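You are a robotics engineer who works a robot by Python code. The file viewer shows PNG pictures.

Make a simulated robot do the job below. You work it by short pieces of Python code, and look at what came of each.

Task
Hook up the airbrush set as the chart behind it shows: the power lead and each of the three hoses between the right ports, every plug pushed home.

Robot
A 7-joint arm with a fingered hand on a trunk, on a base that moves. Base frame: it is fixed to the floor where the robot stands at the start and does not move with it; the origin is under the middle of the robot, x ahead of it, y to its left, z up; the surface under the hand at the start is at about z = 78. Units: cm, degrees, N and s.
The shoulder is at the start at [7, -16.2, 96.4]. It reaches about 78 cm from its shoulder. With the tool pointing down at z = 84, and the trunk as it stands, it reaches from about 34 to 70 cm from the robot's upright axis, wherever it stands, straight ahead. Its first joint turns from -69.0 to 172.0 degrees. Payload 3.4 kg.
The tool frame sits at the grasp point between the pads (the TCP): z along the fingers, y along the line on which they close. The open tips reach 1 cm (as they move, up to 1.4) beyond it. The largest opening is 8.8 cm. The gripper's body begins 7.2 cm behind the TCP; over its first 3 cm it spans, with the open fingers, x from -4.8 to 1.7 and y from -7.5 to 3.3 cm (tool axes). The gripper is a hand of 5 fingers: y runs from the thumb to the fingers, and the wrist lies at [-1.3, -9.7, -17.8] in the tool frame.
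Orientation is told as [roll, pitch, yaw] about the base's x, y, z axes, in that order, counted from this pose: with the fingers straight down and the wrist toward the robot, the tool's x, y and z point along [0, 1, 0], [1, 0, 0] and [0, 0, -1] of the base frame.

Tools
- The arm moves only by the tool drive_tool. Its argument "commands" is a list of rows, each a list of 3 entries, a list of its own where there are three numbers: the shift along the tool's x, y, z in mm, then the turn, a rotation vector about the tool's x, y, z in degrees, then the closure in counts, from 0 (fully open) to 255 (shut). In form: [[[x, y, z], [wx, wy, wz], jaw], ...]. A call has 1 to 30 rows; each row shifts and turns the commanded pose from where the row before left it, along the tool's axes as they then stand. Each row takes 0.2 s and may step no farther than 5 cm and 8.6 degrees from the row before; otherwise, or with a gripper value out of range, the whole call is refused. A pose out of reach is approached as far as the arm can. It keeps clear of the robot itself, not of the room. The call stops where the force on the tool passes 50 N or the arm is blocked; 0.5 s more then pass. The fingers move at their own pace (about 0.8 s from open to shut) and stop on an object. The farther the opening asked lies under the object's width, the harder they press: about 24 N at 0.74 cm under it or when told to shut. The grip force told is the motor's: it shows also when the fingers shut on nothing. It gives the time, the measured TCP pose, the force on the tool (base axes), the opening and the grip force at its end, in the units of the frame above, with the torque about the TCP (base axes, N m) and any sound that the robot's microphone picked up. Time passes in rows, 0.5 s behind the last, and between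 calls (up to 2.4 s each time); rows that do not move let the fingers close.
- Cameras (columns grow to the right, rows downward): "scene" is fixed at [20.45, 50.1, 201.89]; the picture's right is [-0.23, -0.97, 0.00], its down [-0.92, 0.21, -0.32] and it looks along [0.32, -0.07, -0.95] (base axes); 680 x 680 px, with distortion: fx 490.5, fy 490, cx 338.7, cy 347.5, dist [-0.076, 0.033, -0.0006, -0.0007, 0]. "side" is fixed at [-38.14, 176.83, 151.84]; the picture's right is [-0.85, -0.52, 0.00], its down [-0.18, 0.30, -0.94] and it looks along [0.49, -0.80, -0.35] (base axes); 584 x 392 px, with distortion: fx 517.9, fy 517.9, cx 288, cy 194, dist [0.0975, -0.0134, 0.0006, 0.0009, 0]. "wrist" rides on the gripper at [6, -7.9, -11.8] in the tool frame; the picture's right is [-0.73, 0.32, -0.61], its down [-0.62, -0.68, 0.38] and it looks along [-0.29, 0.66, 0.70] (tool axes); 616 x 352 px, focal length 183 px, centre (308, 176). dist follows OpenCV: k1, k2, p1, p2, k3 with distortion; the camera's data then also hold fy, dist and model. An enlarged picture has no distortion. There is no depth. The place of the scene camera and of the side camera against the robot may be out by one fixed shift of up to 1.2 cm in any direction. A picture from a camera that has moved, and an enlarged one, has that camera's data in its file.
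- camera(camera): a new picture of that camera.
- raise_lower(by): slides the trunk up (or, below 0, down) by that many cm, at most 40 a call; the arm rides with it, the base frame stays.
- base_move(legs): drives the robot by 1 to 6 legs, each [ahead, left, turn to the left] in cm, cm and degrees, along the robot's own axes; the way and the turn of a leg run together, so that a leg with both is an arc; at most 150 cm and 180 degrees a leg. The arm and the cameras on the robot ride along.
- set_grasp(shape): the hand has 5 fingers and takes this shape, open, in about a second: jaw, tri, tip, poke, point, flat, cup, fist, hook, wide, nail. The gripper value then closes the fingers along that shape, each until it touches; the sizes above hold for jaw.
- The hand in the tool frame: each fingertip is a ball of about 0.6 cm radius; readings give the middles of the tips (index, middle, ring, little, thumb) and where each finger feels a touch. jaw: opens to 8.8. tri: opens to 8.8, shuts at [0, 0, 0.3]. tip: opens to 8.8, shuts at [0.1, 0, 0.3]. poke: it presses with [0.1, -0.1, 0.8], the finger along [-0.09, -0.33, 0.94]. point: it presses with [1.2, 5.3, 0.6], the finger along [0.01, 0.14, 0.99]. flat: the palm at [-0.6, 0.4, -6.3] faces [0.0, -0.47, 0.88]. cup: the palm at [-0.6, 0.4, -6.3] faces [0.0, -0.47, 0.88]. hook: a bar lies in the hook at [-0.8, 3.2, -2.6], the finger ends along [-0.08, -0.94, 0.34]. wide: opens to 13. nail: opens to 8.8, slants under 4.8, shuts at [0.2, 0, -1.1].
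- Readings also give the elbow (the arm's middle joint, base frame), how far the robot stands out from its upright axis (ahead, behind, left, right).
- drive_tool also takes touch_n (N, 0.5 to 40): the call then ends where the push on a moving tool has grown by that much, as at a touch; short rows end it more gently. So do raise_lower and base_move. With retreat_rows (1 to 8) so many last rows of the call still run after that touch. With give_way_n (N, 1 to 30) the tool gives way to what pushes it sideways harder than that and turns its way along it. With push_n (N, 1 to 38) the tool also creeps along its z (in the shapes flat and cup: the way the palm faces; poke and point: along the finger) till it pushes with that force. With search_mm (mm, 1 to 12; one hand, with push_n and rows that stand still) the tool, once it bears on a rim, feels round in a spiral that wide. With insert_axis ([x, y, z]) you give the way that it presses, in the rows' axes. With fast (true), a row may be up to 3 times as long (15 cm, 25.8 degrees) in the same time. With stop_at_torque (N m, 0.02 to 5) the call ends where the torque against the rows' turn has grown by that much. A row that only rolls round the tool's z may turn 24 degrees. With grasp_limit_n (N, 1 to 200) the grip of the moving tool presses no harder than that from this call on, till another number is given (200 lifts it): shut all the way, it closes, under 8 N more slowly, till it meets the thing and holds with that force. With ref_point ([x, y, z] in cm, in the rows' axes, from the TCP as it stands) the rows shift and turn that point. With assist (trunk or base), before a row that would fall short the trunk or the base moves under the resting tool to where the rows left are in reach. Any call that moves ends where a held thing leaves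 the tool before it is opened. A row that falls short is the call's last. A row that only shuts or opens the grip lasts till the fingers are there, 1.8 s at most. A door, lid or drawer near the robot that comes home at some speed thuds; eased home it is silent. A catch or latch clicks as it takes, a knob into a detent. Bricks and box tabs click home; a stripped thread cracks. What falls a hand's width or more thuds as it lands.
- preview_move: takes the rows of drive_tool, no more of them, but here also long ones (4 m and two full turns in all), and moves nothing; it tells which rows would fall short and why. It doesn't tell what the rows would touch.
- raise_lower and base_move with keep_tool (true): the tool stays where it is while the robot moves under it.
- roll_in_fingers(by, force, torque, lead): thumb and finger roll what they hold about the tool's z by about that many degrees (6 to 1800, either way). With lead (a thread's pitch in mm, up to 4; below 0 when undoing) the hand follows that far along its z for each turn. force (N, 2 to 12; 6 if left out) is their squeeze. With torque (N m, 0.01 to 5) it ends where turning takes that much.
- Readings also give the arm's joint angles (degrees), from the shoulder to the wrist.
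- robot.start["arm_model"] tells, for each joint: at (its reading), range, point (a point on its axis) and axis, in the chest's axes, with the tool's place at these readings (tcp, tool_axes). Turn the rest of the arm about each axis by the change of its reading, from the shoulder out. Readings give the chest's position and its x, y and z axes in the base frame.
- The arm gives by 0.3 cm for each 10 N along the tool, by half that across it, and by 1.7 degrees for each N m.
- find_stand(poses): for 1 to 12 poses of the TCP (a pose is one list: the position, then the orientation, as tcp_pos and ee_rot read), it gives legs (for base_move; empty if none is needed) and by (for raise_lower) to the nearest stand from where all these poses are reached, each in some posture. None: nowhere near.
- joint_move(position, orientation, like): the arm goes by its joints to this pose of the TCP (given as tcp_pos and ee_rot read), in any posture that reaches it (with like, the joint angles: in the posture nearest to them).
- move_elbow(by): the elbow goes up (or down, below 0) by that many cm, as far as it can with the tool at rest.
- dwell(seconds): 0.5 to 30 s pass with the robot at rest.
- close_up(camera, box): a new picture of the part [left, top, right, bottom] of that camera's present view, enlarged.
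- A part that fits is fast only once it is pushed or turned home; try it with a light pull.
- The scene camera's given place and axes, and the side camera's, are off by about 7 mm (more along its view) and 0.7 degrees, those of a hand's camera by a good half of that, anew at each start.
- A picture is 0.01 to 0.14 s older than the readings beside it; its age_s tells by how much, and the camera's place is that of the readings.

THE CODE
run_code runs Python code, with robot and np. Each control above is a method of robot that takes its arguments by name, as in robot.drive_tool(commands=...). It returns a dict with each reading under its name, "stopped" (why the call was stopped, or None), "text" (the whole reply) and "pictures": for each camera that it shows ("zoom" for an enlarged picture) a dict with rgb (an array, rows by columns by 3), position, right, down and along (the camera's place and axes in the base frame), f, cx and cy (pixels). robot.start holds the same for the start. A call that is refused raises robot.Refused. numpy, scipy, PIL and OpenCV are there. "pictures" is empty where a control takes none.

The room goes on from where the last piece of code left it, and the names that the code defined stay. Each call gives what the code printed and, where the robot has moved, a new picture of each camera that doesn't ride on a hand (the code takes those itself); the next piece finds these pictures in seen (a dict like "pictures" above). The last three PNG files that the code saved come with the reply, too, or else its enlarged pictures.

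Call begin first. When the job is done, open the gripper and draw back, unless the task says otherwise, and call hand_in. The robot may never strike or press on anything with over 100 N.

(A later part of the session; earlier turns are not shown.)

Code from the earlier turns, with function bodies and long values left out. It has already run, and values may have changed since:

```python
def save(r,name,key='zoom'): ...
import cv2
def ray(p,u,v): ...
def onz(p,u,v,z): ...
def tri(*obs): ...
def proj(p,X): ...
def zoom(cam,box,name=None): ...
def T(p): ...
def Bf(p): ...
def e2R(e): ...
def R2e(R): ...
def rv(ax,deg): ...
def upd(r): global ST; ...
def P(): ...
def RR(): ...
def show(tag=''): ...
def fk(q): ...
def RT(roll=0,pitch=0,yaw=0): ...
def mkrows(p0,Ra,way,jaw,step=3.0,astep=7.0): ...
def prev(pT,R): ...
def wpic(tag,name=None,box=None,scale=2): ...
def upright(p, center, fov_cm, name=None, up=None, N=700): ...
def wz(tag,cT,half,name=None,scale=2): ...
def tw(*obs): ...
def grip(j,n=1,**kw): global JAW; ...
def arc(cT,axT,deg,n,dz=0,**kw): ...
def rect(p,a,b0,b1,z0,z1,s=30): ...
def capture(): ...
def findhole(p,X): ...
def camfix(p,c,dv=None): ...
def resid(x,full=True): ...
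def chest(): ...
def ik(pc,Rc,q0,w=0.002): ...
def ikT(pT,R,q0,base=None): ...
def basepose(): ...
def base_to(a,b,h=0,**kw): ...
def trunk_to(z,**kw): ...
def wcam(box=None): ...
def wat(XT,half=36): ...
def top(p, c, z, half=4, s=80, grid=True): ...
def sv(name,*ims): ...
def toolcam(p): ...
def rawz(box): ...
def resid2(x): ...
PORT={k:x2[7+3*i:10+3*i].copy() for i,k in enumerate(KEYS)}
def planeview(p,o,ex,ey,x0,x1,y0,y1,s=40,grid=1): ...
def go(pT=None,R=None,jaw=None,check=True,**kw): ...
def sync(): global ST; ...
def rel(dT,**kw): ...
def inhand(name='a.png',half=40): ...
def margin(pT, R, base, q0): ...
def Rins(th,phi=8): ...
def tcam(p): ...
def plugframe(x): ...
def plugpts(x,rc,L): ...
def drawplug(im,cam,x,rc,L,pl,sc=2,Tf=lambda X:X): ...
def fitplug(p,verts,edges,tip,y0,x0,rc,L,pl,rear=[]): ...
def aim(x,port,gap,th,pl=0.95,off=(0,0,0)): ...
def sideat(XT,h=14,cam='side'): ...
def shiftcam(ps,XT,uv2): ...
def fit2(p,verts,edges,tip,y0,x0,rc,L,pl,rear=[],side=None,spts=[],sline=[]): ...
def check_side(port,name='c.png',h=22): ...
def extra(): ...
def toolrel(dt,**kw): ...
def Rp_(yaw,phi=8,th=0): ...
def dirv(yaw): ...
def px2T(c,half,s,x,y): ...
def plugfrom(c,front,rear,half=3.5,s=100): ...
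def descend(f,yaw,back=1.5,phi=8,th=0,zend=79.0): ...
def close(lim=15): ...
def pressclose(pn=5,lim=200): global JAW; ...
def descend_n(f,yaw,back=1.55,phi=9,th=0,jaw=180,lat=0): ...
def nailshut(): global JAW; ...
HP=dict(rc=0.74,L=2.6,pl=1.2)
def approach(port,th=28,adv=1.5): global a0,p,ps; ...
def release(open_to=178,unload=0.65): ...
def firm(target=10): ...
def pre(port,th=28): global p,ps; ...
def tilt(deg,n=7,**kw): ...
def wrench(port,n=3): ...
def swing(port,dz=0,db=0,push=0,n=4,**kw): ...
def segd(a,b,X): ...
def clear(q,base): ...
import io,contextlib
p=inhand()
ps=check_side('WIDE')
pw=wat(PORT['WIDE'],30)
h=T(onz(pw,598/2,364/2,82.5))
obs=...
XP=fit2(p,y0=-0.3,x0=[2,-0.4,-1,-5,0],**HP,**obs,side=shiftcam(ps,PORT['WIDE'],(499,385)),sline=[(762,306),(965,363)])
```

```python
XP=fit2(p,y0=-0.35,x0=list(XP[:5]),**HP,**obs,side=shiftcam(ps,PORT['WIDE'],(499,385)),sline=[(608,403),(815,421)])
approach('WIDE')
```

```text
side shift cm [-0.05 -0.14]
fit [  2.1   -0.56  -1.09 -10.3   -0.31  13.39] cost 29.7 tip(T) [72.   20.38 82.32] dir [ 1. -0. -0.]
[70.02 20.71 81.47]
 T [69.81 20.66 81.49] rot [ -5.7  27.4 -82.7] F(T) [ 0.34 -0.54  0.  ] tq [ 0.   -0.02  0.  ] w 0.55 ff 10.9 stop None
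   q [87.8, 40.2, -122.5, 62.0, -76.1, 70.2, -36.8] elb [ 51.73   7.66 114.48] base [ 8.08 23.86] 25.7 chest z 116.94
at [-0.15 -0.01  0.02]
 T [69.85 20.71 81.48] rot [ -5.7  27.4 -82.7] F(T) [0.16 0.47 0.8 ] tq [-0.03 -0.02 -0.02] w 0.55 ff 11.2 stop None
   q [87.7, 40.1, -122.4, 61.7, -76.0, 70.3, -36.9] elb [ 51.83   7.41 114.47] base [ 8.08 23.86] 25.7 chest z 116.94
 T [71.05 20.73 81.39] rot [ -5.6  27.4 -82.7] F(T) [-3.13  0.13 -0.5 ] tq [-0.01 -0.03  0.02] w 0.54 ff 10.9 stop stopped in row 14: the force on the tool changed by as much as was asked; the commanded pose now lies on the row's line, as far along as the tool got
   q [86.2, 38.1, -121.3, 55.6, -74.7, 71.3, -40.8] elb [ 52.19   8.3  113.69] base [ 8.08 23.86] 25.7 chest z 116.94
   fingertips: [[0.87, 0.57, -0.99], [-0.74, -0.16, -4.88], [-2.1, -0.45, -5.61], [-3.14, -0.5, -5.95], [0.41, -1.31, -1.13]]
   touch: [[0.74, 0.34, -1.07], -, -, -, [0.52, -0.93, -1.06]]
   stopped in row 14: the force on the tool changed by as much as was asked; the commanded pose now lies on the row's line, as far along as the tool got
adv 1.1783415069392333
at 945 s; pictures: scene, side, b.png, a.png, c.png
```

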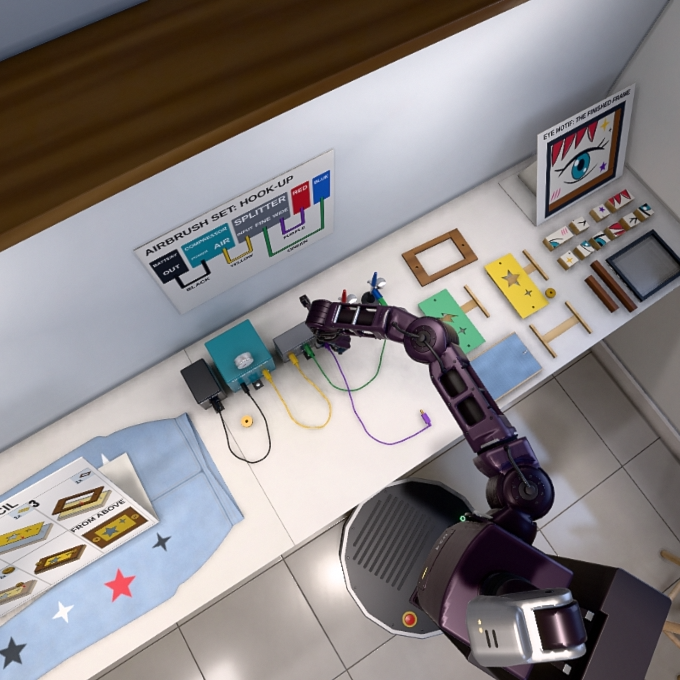

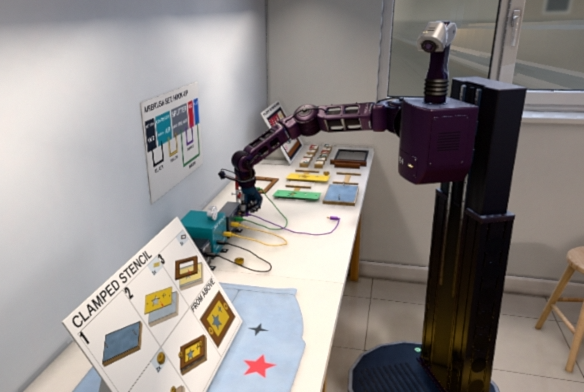

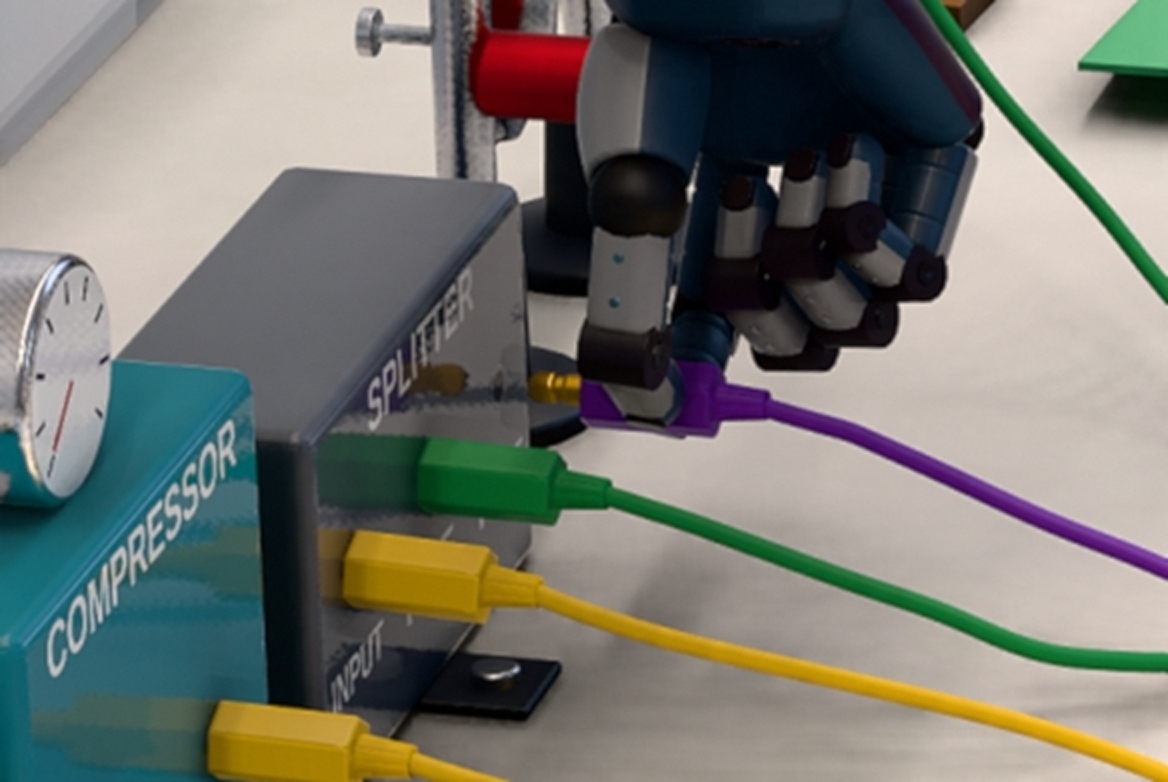

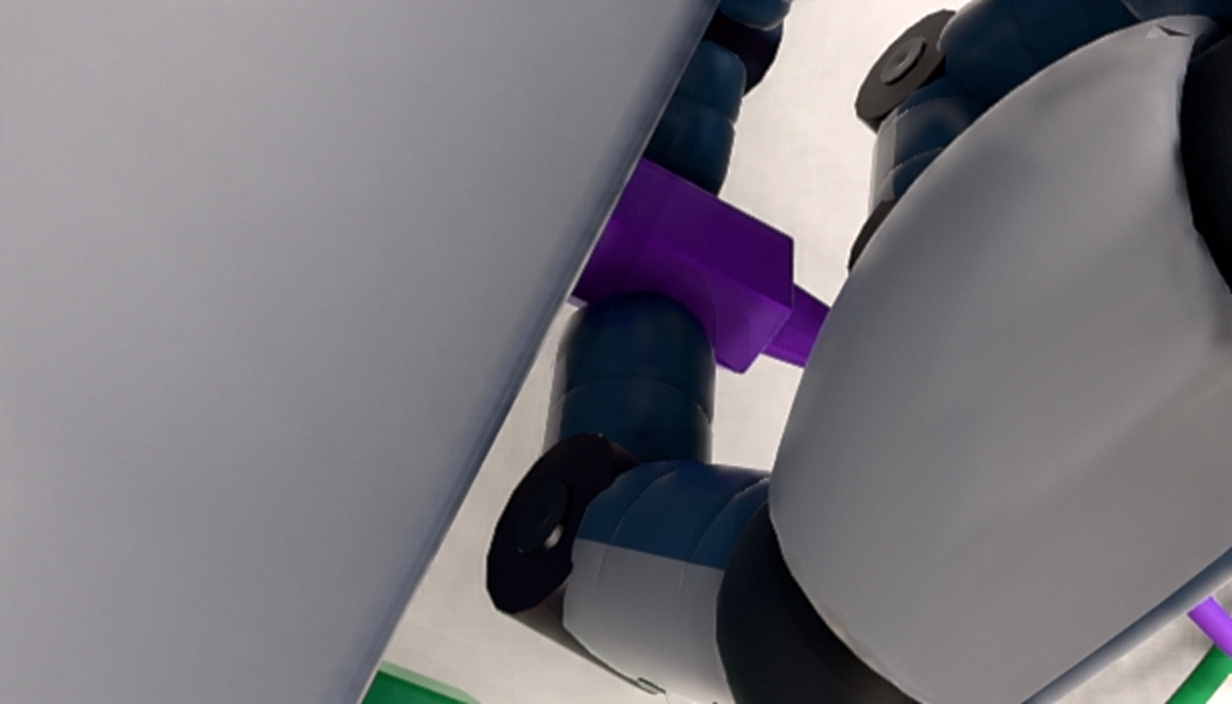

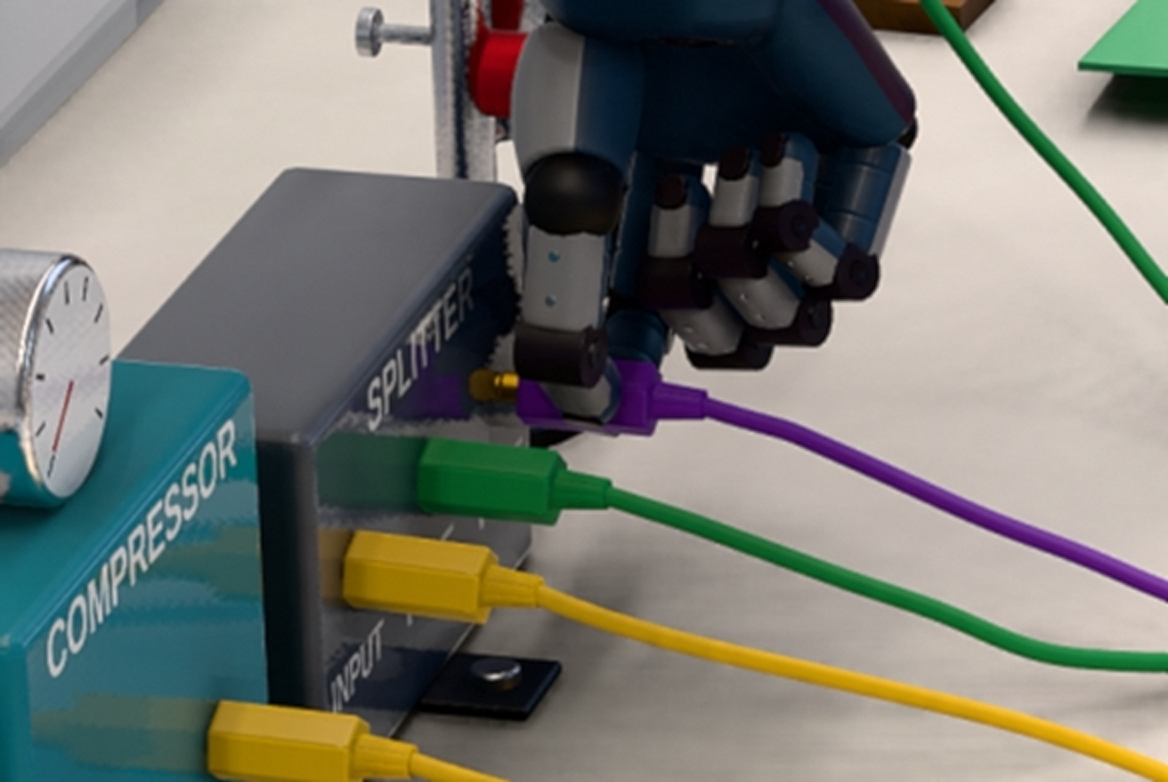

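```python
tilt(12,n=10)
grip(255,4,grasp_limit_n=24)
wrench('WIDE')
p=inhand();ps=check_side('WIDE')
```

```text
T [71.2  20.78 81.29] rot [  6.1  27.7 -82.6] F(T) [-4.2   0.71 -1.8 ] tq [0.   0.04 0.  ] w 0.51 ff 11.2 stop None
   q [89.9, 41.0, -125.9, 69.2, -85.8, 63.1, -20.2] elb [ 51.77   6.57 115.19] base [ 8.08 23.86] 25.7 chest z 116.94
   mean force: [-3.87, -0.86, -2.43]
   fingertips: [[0.93, 0.69, -0.99], [-0.74, -0.16, -4.88], [-2.1, -0.45, -5.61], [-3.14, -0.5, -5.95], [0.41, -1.31, -1.13]]
   touch: [[0.83, 0.32, -0.96], -, -, -, [0.52, -0.94, -1.18]]
 T [71.57 20.82 81.51] rot [  6.3  27.7 -82.4] F(T) [0.21 2.46 0.7 ] tq [-0.07 -0.03  0.1 ] w 0.48 ff 24.0 stop None
   q [90.0, 41.0, -125.8, 69.1, -85.9, 63.1, -20.4] elb [ 51.77   7.03 115.05] base [ 8.08 23.86] 25.7 chest z 116.96
   mean force: [-1.2, 1.73, -0.15]
   fingertips: [[0.29, 0.54, -0.98], [-0.74, -0.16, -4.88], [-2.1, -0.45, -5.61], [-3.14, -0.5, -5.95], [0.29, -1.26, -1.13]]
   touch: [[0.34, 0.37, -1.13], -, -, -, [0.28, -0.81, -1.13]]
F [0.85 3.   0.85] couple [-0.011, -0.014, 0.025]
at 950 s; pictures: scene, side, a.png, c.png
```

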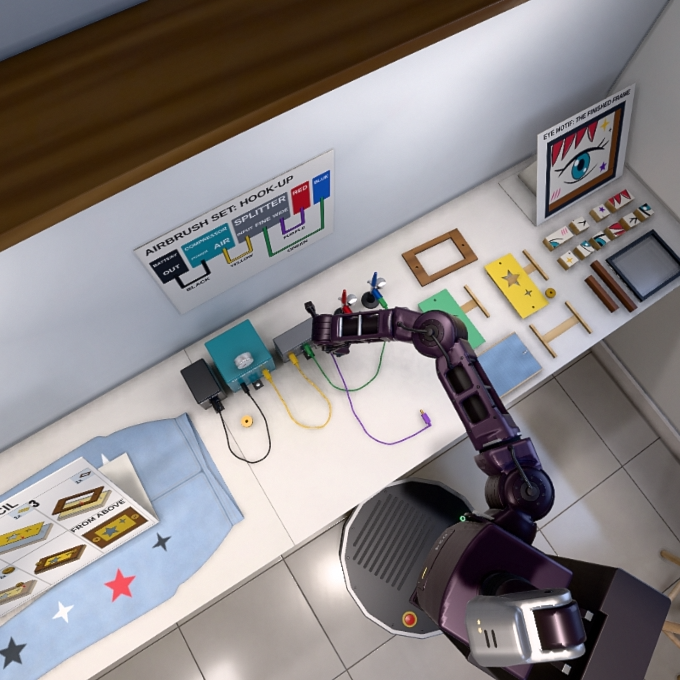

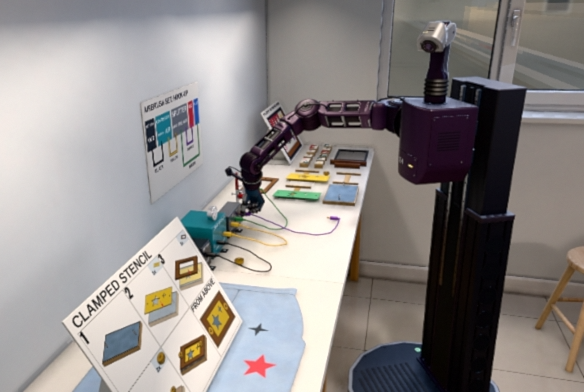

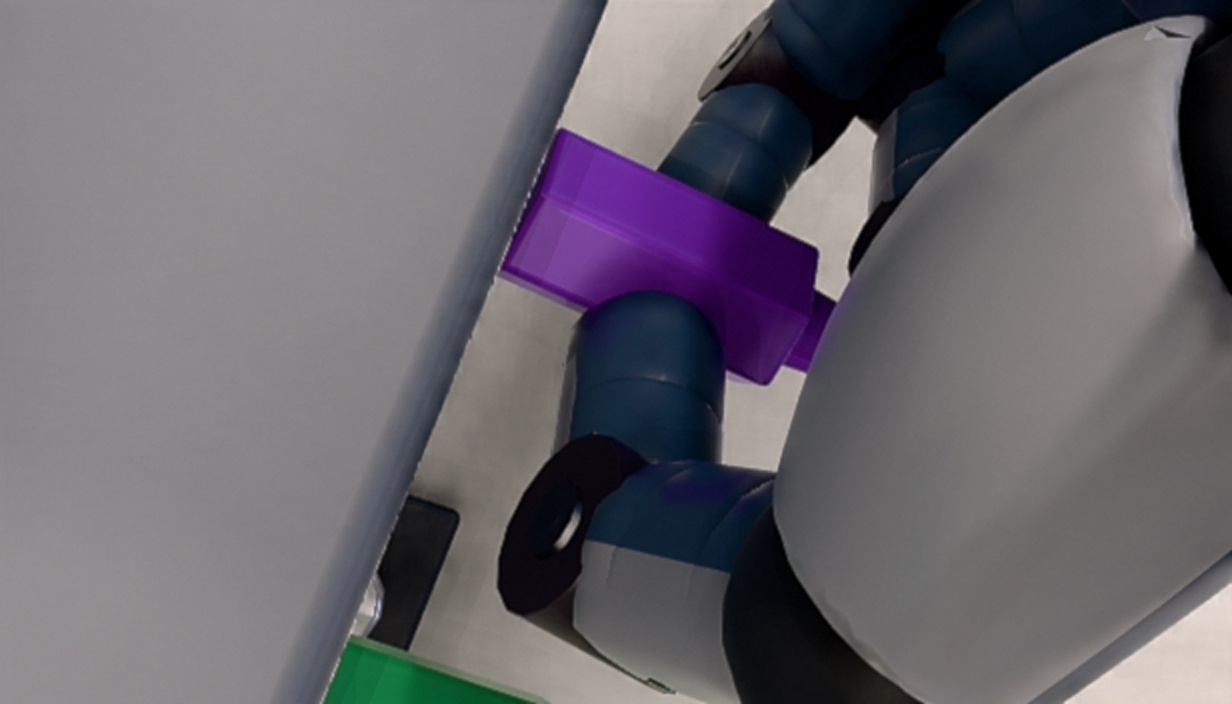

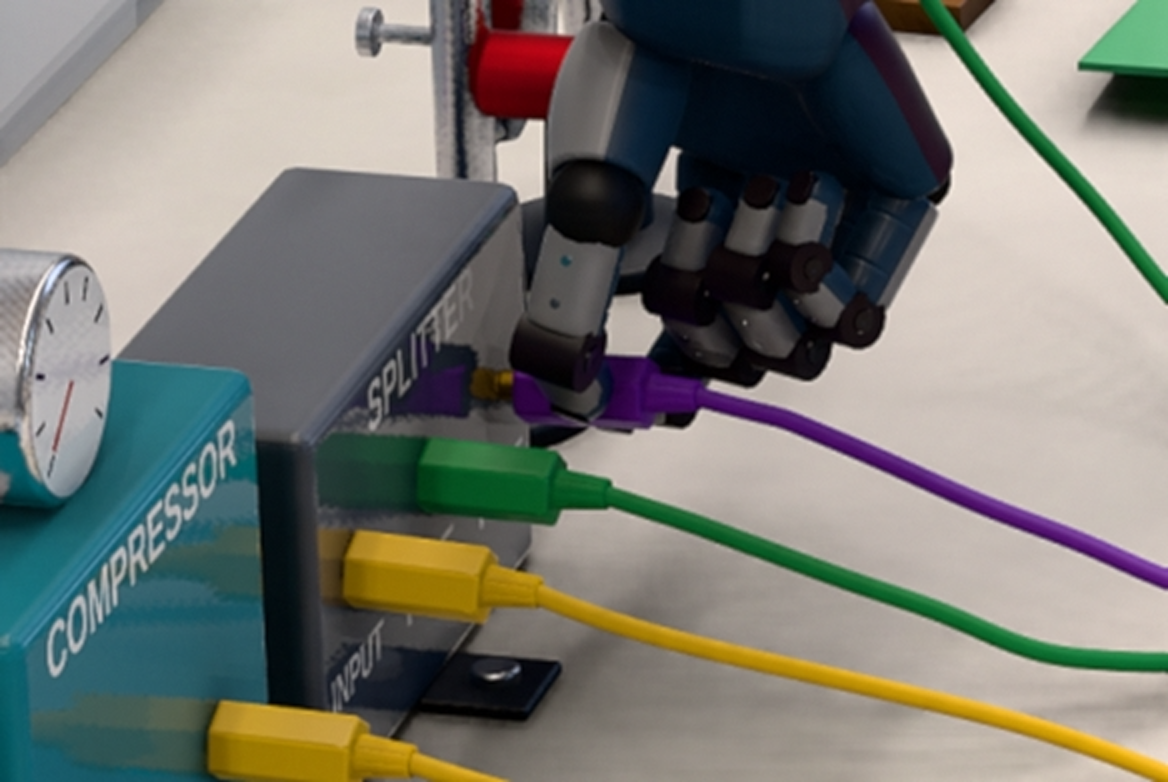

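```python
rel([1.45,0.06,0],step=0.1,touch_n=18,hold=2);extra()
wrench('WIDE')
p=inhand();ps=check_side('WIDE')
```

```text
T [72.42 20.91 81.49] rot [  6.3  27.5 -82.4] F(T) [-12.48   1.23   0.5 ] tq [-0.04 -0.19  0.01] w 0.4 ff 23.6 stop None
   q [88.7, 39.5, -124.9, 64.4, -84.3, 63.6, -23.6] elb [ 51.79   7.68 114.81] base [ 8.08 23.86] 25.7 chest z 116.9
   mean force: [-11.66, -2.59, 0.39]
   fingertips: [[0.36, 0.71, -0.95], [-0.74, -0.16, -4.88], [-2.1, -0.45, -5.61], [-3.14, -0.5, -5.95], [0.11, -1.2, -1.2]]
   touch: [[0.2, 0.44, -1.0], -, -, -, [0.14, -0.9, -1.1]]
   heard: snap
F [-12.17   1.47   0.18] couple [-0.004, -0.044, 0.03]
at 955 s; pictures: scene, side, a.png, c.png
```

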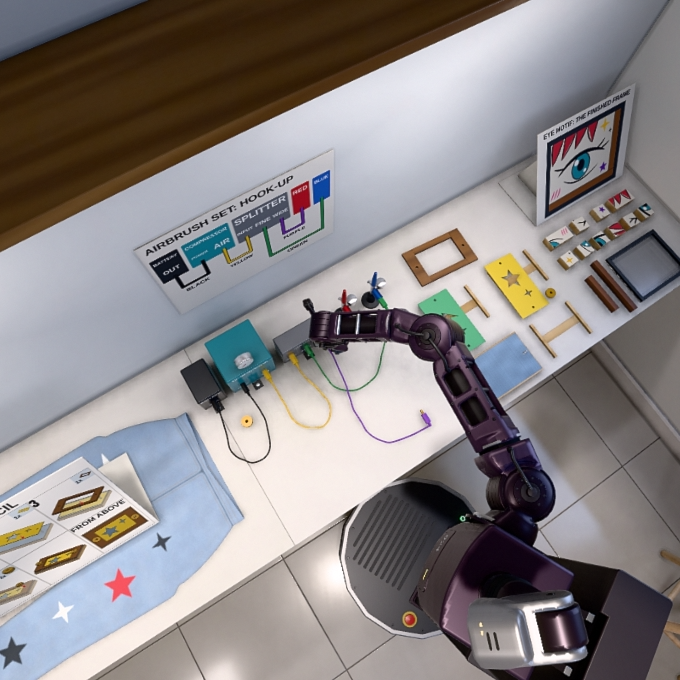

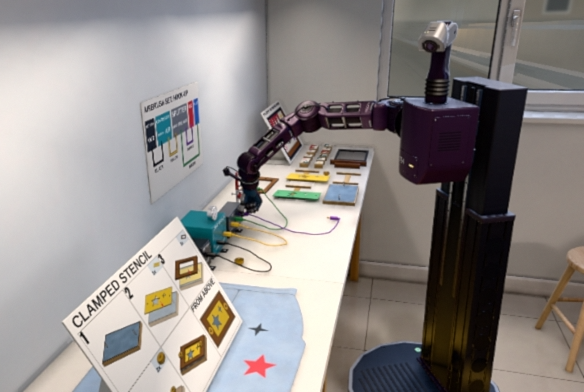

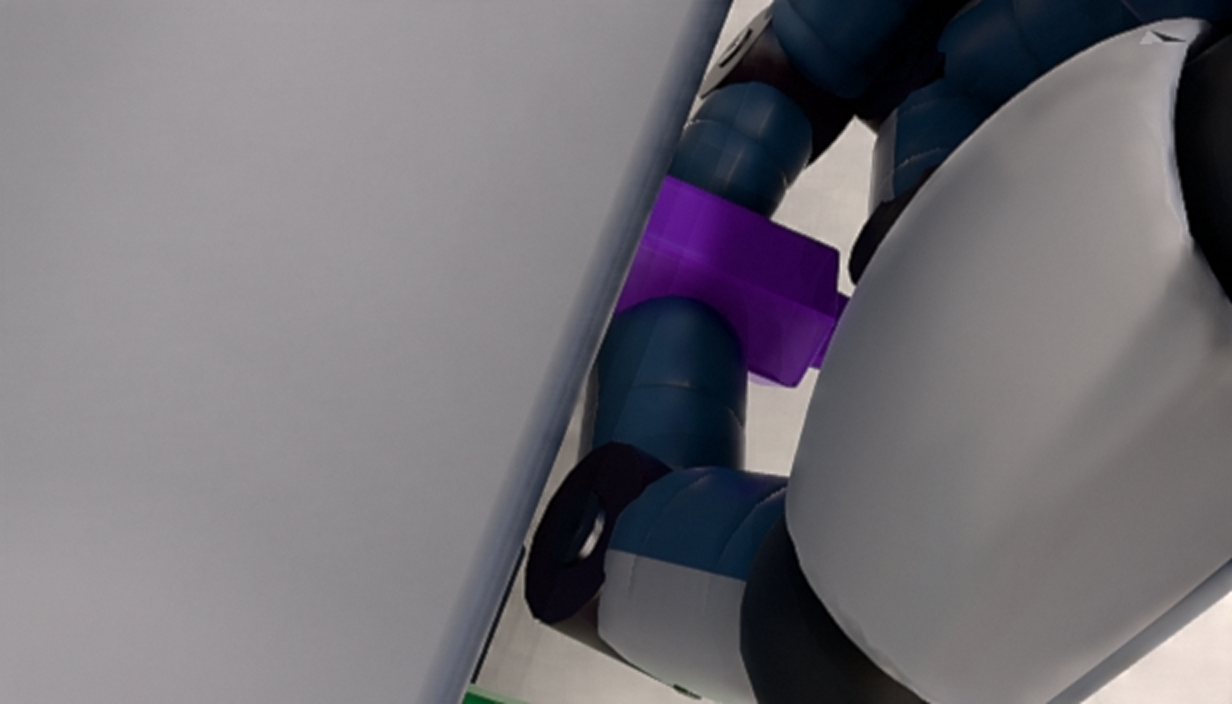

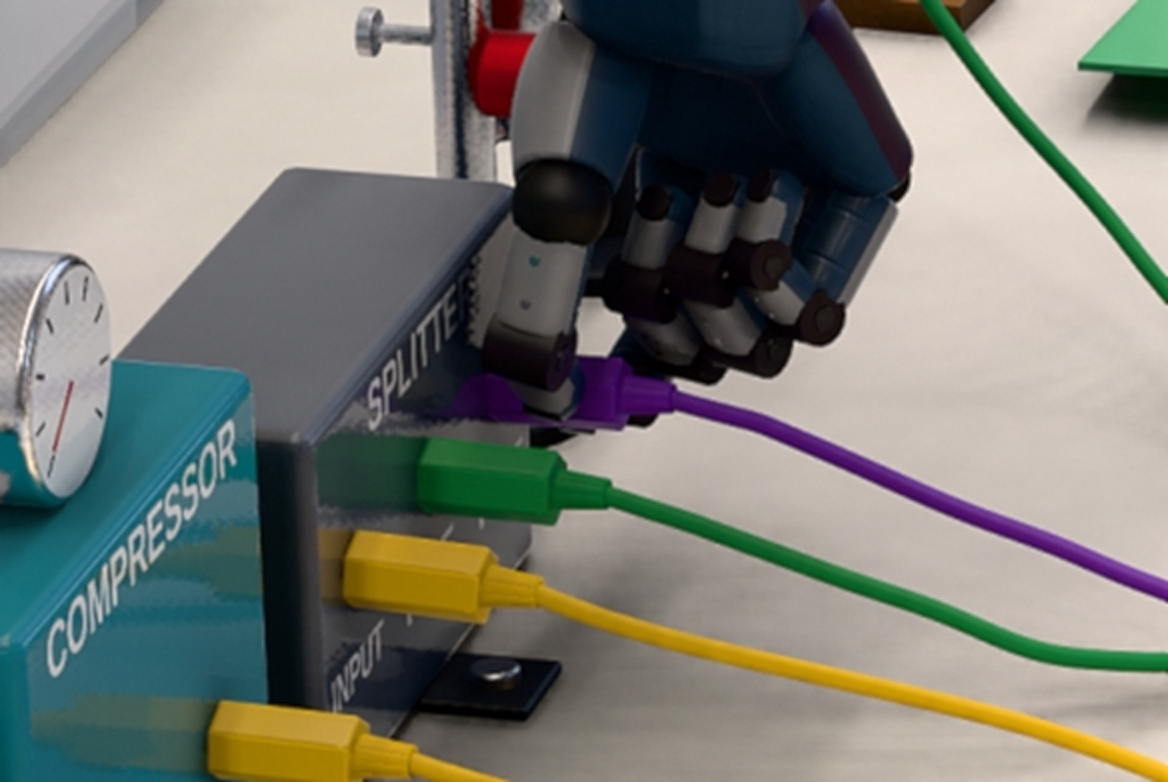

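```python
release(open_to=185,unload=0.6)
ps=check_side('WIDE')
trunk_to(124)
pz=zoom('scene',[290,300,470,480],'a.png')
```

```text
T [72.14 20.87 81.4 ] rot [  6.3  27.7 -82.2] F(T) [-0.71  1.94  1.7 ] tq [ 0.04 -0.04  0.07] w 0.4 ff 24.0 stop None
   q [89.2, 40.1, -125.2, 66.2, -85.1, 63.4, -22.4] elb [ 51.73   7.07 114.89] base [ 8.09 23.86] 25.7 chest z 116.98
 T [72.27 20.77 81.32] rot [  6.2  27.4 -82.6] F(T) [0.77 1.   0.1 ] tq [ 0.01  0.03 -0.01] w 1.98 ff 0.1 stop None
   q [89.0, 40.1, -125.1, 66.0, -84.9, 63.5, -22.4] elb [ 51.86   7.43 115.14] base [ 8.08 23.86] 25.7 chest z 116.94
   mean force: [-0.74, 0.49, 0.78]
   fingertips: [[0.2, 1.49, -1.0], [-0.74, -0.27, -3.94], [-2.06, -0.56, -4.72], [-3.11, -0.76, -5.39], [0.15, -1.59, -1.14]]
 T [72.26 20.79 81.33] rot [  6.2  27.4 -82.6] F(T) [-0.89 -0.75 -0.2 ] tq [0.01 0.05 0.04] w 2.36 ff 0.0 stop None
   q [89.1, 40.1, -125.1, 66.0, -84.9, 63.5, -22.4] elb [ 51.86   7.43 115.14] base [ 8.08 23.86] 25.7 chest z 116.94
   mean force: [-0.1, -0.19, 0.22]
   fingertips: [[0.13, 1.77, -1.0], [-0.74, -0.27, -3.94], [-2.06, -0.56, -4.72], [-3.17, -0.71, -5.21], [0.12, -1.88, -1.03]]
 T [71.68 20.67 81.32] rot [  6.2  27.4 -82.6] F(T) [ 0.31 -0.32 -0.5 ] tq [ 0.02  0.02 -0.01] w 2.37 ff 0.0 stop None
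   q [89.5, 40.7, -125.4, 68.1, -85.6, 63.4, -20.9] elb [ 51.65   6.89 115.29] base [ 8.08 23.86] 25.7 chest z 116.94
 T [71.13 19.27 84.5 ] rot [  6.2  27.4 -82.6] F(T) [ 0.19  0.25 -0.3 ] tq [0.02 0.02 0.  ] w 2.37 ff 0.1 stop None
   q [94.7, 45.4, -125.8, 75.1, -86.9, 66.4, -19.7] elb [ 51.15   4.34 117.07] base [ 8.08 23.86] 25.7 chest z 116.94
 T [67.09 19.2  89.35] rot [  6.3  27.4 -82.6] F(T) [-0.13 -0.06  0.8 ] tq [-0.01 -0.01 -0.01] w 2.37 ff 0.0 stop None
   q [107.5, 50.9, -130.6, 92.4, -87.1, 71.2, -11.1] elb [ 50.     1.27 120.7 ] base [ 8.08 23.86] 25.7 chest z 116.28
trunk T [67.1  19.23 97.11] rot [  6.2  27.4 -82.6] F(T) [ 0.31 -0.32  0.5 ] tq [-0.02 -0.    0.02] w 2.37 ff 0.0 stop None
   q [106.9, 51.0, -130.1, 92.2, -87.5, 71.2, -11.1] elb [ 49.82   1.15 128.6 ] base [ 8.08 23.86] 25.7 chest z 123.98
at 964 s; pictures: scene, side, c.png, a.png
```

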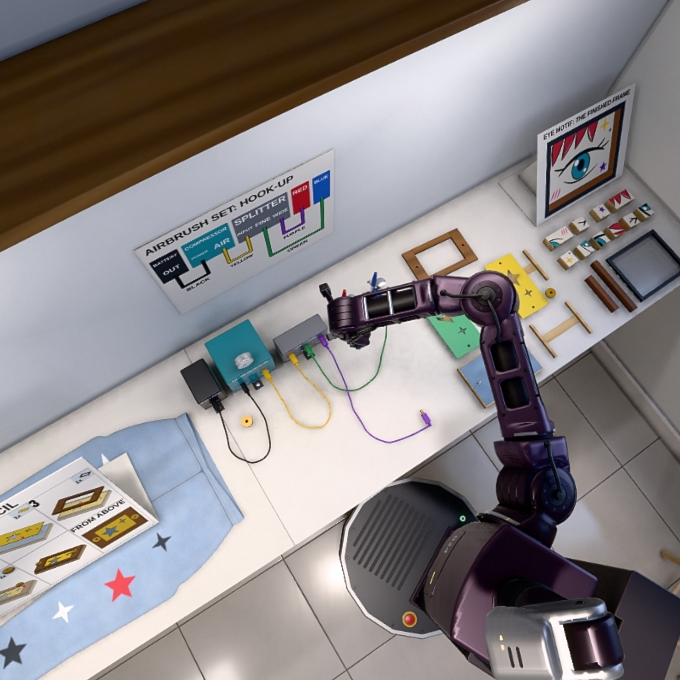

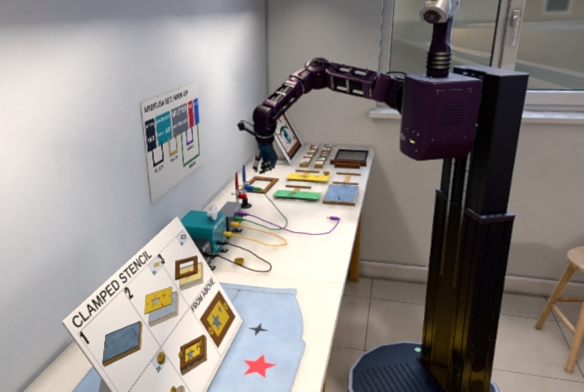

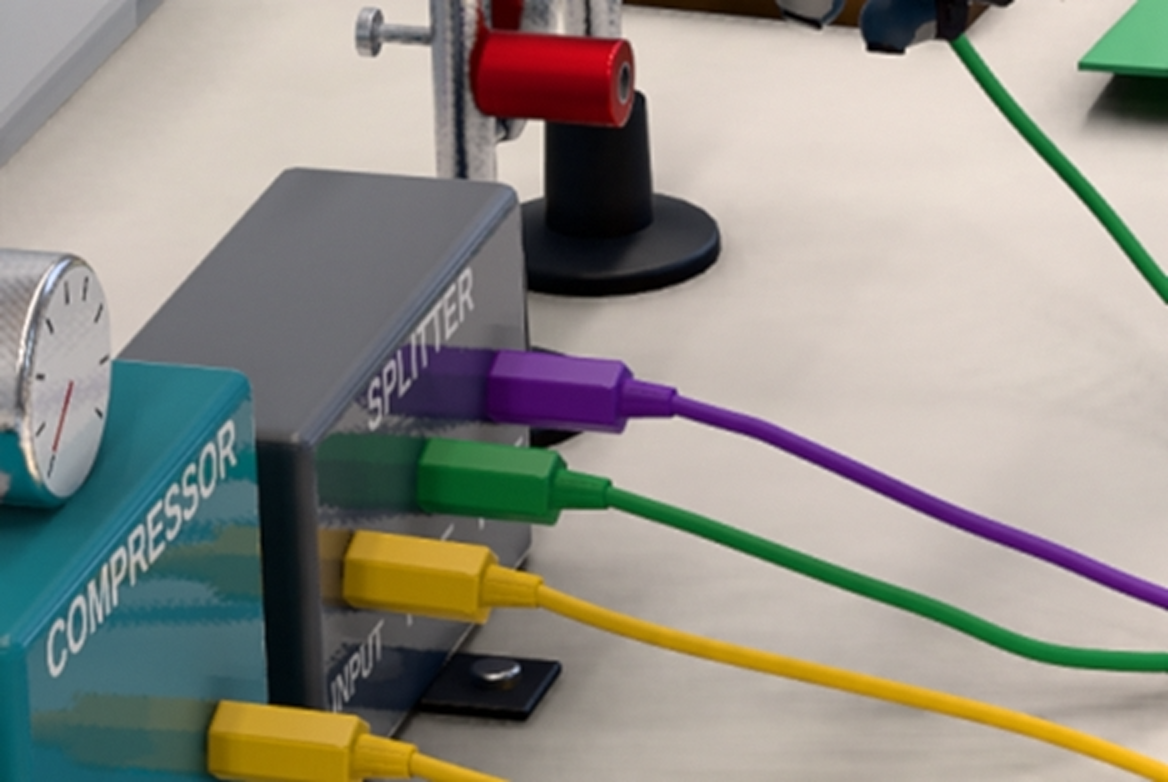

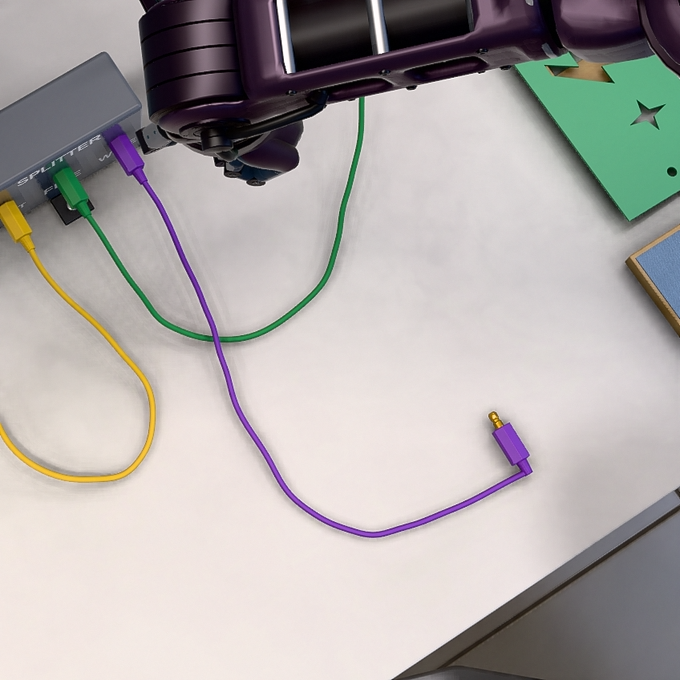

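```python
a1,a2=T(onz(pz,501,429,78.7)),T(onz(pz,520,459,78.7));print(a1,a2)
base_to(-13,11.5,26)
sync();go([41.3,8.6,83],Rp_(-90,9,6),jaw=180,step=1.5,astep=5,touch_n=5);sync()
c=np.array([42.6,8.7]);sv('b.png',top(wat(list(c)+[78.6],40),c,78.68,half=3.5,s=100))
```

```text
[44.68  9.59 78.7 ] [42.33  9.68 78.7 ]
base T [45.95  6.55 97.12] rot [  6.3  27.6 -82.8] F(T) [ 0.47 -0.48 -0.6 ] tq [-0.02  0.04  0.01] w 2.37 ff 0.0 stop None
   q [107.0, 51.0, -130.1, 92.2, -87.4, 71.2, -11.1] elb [ 28.7  -11.15 128.51] base [-12.5   11.89] 25.3 chest z 124.01
 T [41.28  8.75 82.77] rot [  8.9   6.  -70.9] F(T) [ 0.    0.32 -0.4 ] tq [0.02 0.03 0.01] w 2.43 ff 0.0 stop None
   q [87.8, 29.3, -137.8, 84.1, -99.5, 71.5, 0.4] elb [ 31.22   0.1  120.8 ] base [-12.51  11.88] 25.4 chest z 123.92
at 973 s; pictures: scene, side, b.png
```

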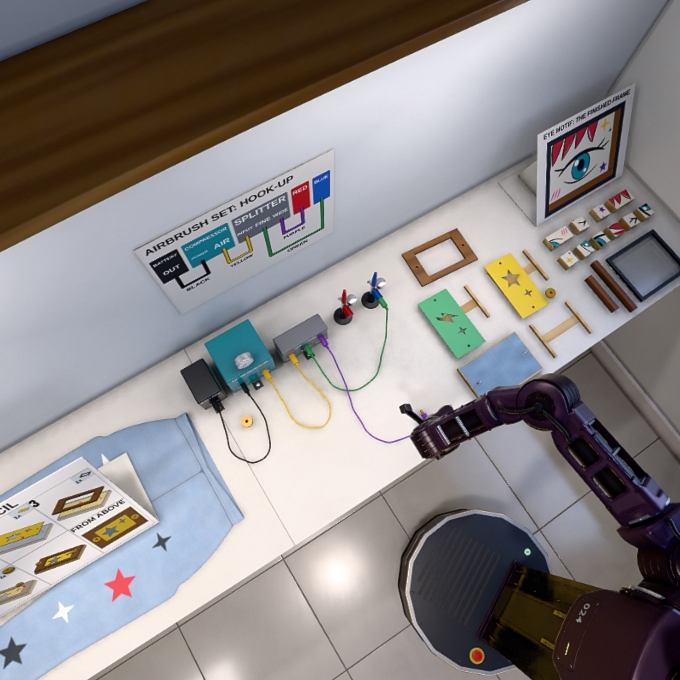

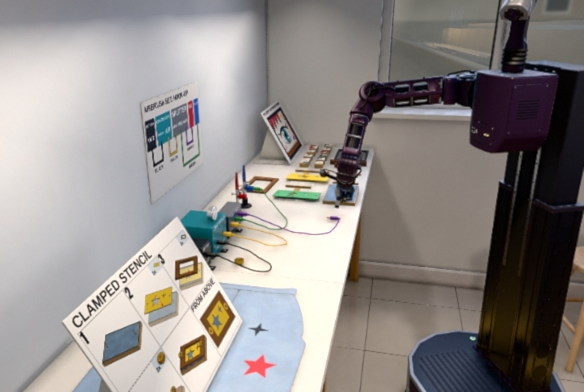

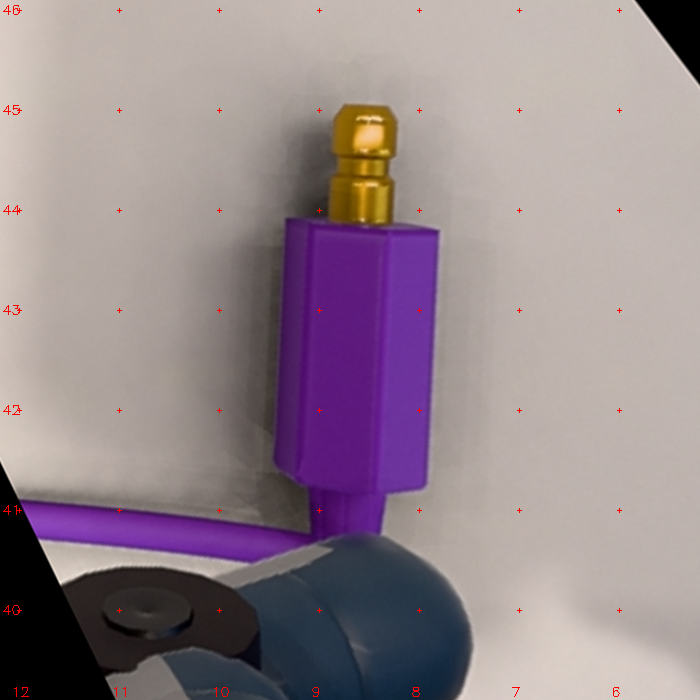

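```python
f,yaw=plugfrom(c,(362,224),(351,480))
g=descend_n(f,yaw,back=1.55,phi=9,jaw=180);extra()
```

```text
front [43.86  8.58] yaw -92.46041453859172 len 2.5623621914163452
 T [41.93  8.45 80.04] rot [  9.   -0.1 -73.7] F(T) [-0.51 -0.25  0.3 ] tq [-0.01 -0.02  0.02] w 2.43 ff 0.1 stop None
   q [81.3, 23.2, -137.6, 71.4, -96.2, 74.8, -2.3] elb [ 30.68   3.43 117.54] base [-12.51  11.88] 25.3 chest z 123.92
 T [42.18  8.67 78.25] rot [  8.9   0.1 -73.2] F(T) [-0.26 -0.44 -0.9 ] tq [-0.03  0.01 -0.03] w 2.43 ff 0.2 stop None
   q [78.0, 21.3, -137.2, 66.1, -96.3, 73.4, -4.4] elb [ 29.89   3.89 115.71] base [-12.51  11.88] 25.4 chest z 123.92
 T [42.23  8.39 78.01] rot [  9.2  -0.2 -73.2] F(T) [-0.29 -0.85 -0.3 ] tq [-0.02 -0.02  0.02] w 2.43 ff 0.1 stop None
   q [77.5, 21.2, -137.5, 65.7, -96.8, 73.1, -4.0] elb [ 29.82   3.71 115.55] base [-12.51  11.88] 25.4 chest z 123.92
   fingertips: [[0.15, 1.88, -1.05], [-0.74, -0.27, -3.94], [-2.06, -0.56, -4.72], [-3.17, -0.71, -5.21], [0.12, -1.88, -1.03]]
at 977 s; pictures: scene, side, b.png
```

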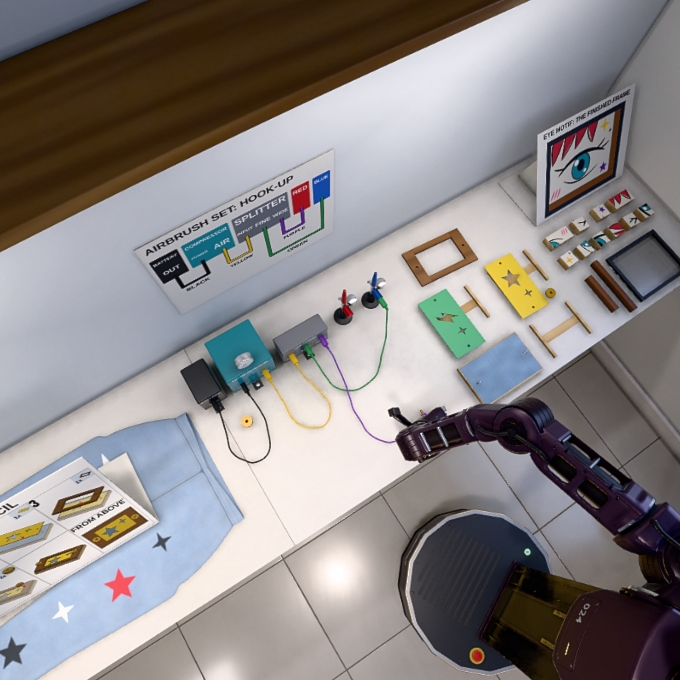

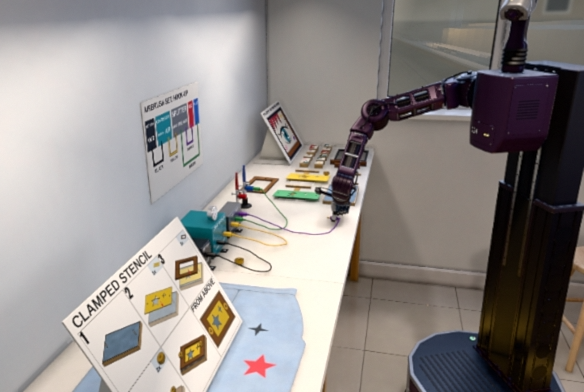

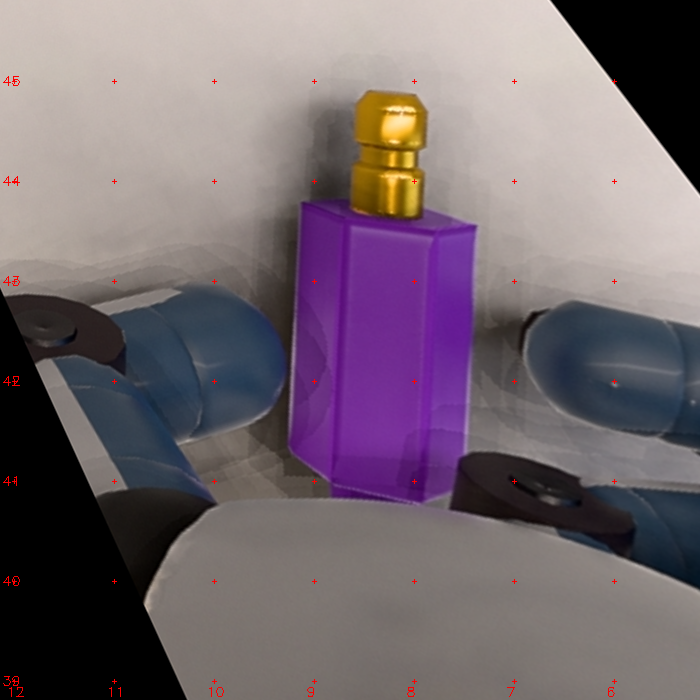

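```python
sync();rel(-0.1*dirv(yaw),step=0.1)
with contextlib.redirect_stdout(io.StringIO()):
    nailshut();firm(10)
show();extra()
sync();go([47,9,85],Rp_(-92,9,22),step=0.8,astep=4,touch_n=5)
base_to(-2,12.5,26,touch_n=6)
extra()
p=inhand()
pz=zoom('scene',[290,280,470,460],'b.png')
```

```text
T [42.18  8.53 77.84] rot [  9.2  -0.1 -73.2] F(T) [0. 0. 0.] tq [ 0.03 -0.01 -0.03] w 2.43 ff 0.1 stop None
   q [77.5, 21.2, -137.4, 65.8, -96.8, 73.2, -3.8] elb [ 29.92   4.06 115.33] base [-12.51  11.88] 25.4 chest z 123.92
 T [42.4   8.65 78.9 ] rot [  9.2  -0.1 -73.2] F(T) [1.14 0.56 0.2 ] tq [-0.04 -0.04 -0.01] w 0.73 ff 11.0 stop None
   q [79.1, 21.9, -137.2, 67.5, -96.7, 74.1, -3.8] elb [ 30.07   3.72 116.16] base [-12.51  11.88] 25.4 chest z 123.92
   mean force: [0.02, 0.37, -0.58]
   fingertips: [[0.28, 0.83, -1.01], [-0.65, -0.25, -4.94], [-2.0, -0.36, -5.49], [-3.13, -0.49, -5.9], [0.18, -1.18, -1.1]]
   touch: [[0.25, 0.44, -1.17], -, -, -, [0.28, -0.96, -0.96]]
 T [46.92  8.87 84.95] rot [  8.9  22.1 -73.5] F(T) [-0.3  -1.17  0.8 ] tq [ 0.01 -0.03  0.  ] w 0.73 ff 11.0 stop None
   q [86.8, 39.7, -126.9, 77.6, -97.9, 63.1, -13.2] elb [ 30.85  -5.38 120.72] base [-12.51  11.88] 25.4 chest z 123.74
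base T [57.51  9.56 84.91] rot [  8.9  22.1 -73.5] F(T) [ 0.16  0.47 -0.5 ] tq [-0.02  0.03 -0.03] w 0.73 ff 10.7 stop None
   q [86.8, 39.7, -126.9, 77.6, -97.9, 63.1, -13.2] elb [ 41.11  -4.28 120.48] base [-2.77 12.53] 25.5 chest z 123.75
   fingertips: [[0.28, 0.83, -1.01], [-0.65, -0.25, -4.94], [-2.0, -0.36, -5.49], [-3.13, -0.49, -5.9], [0.33, -1.17, -1.18]]
   touch: [[0.31, 0.53, -1.11], -, -, -, [0.39, -0.72, -1.13]]
at 994 s; pictures: scene, side, a.png, b.png
```

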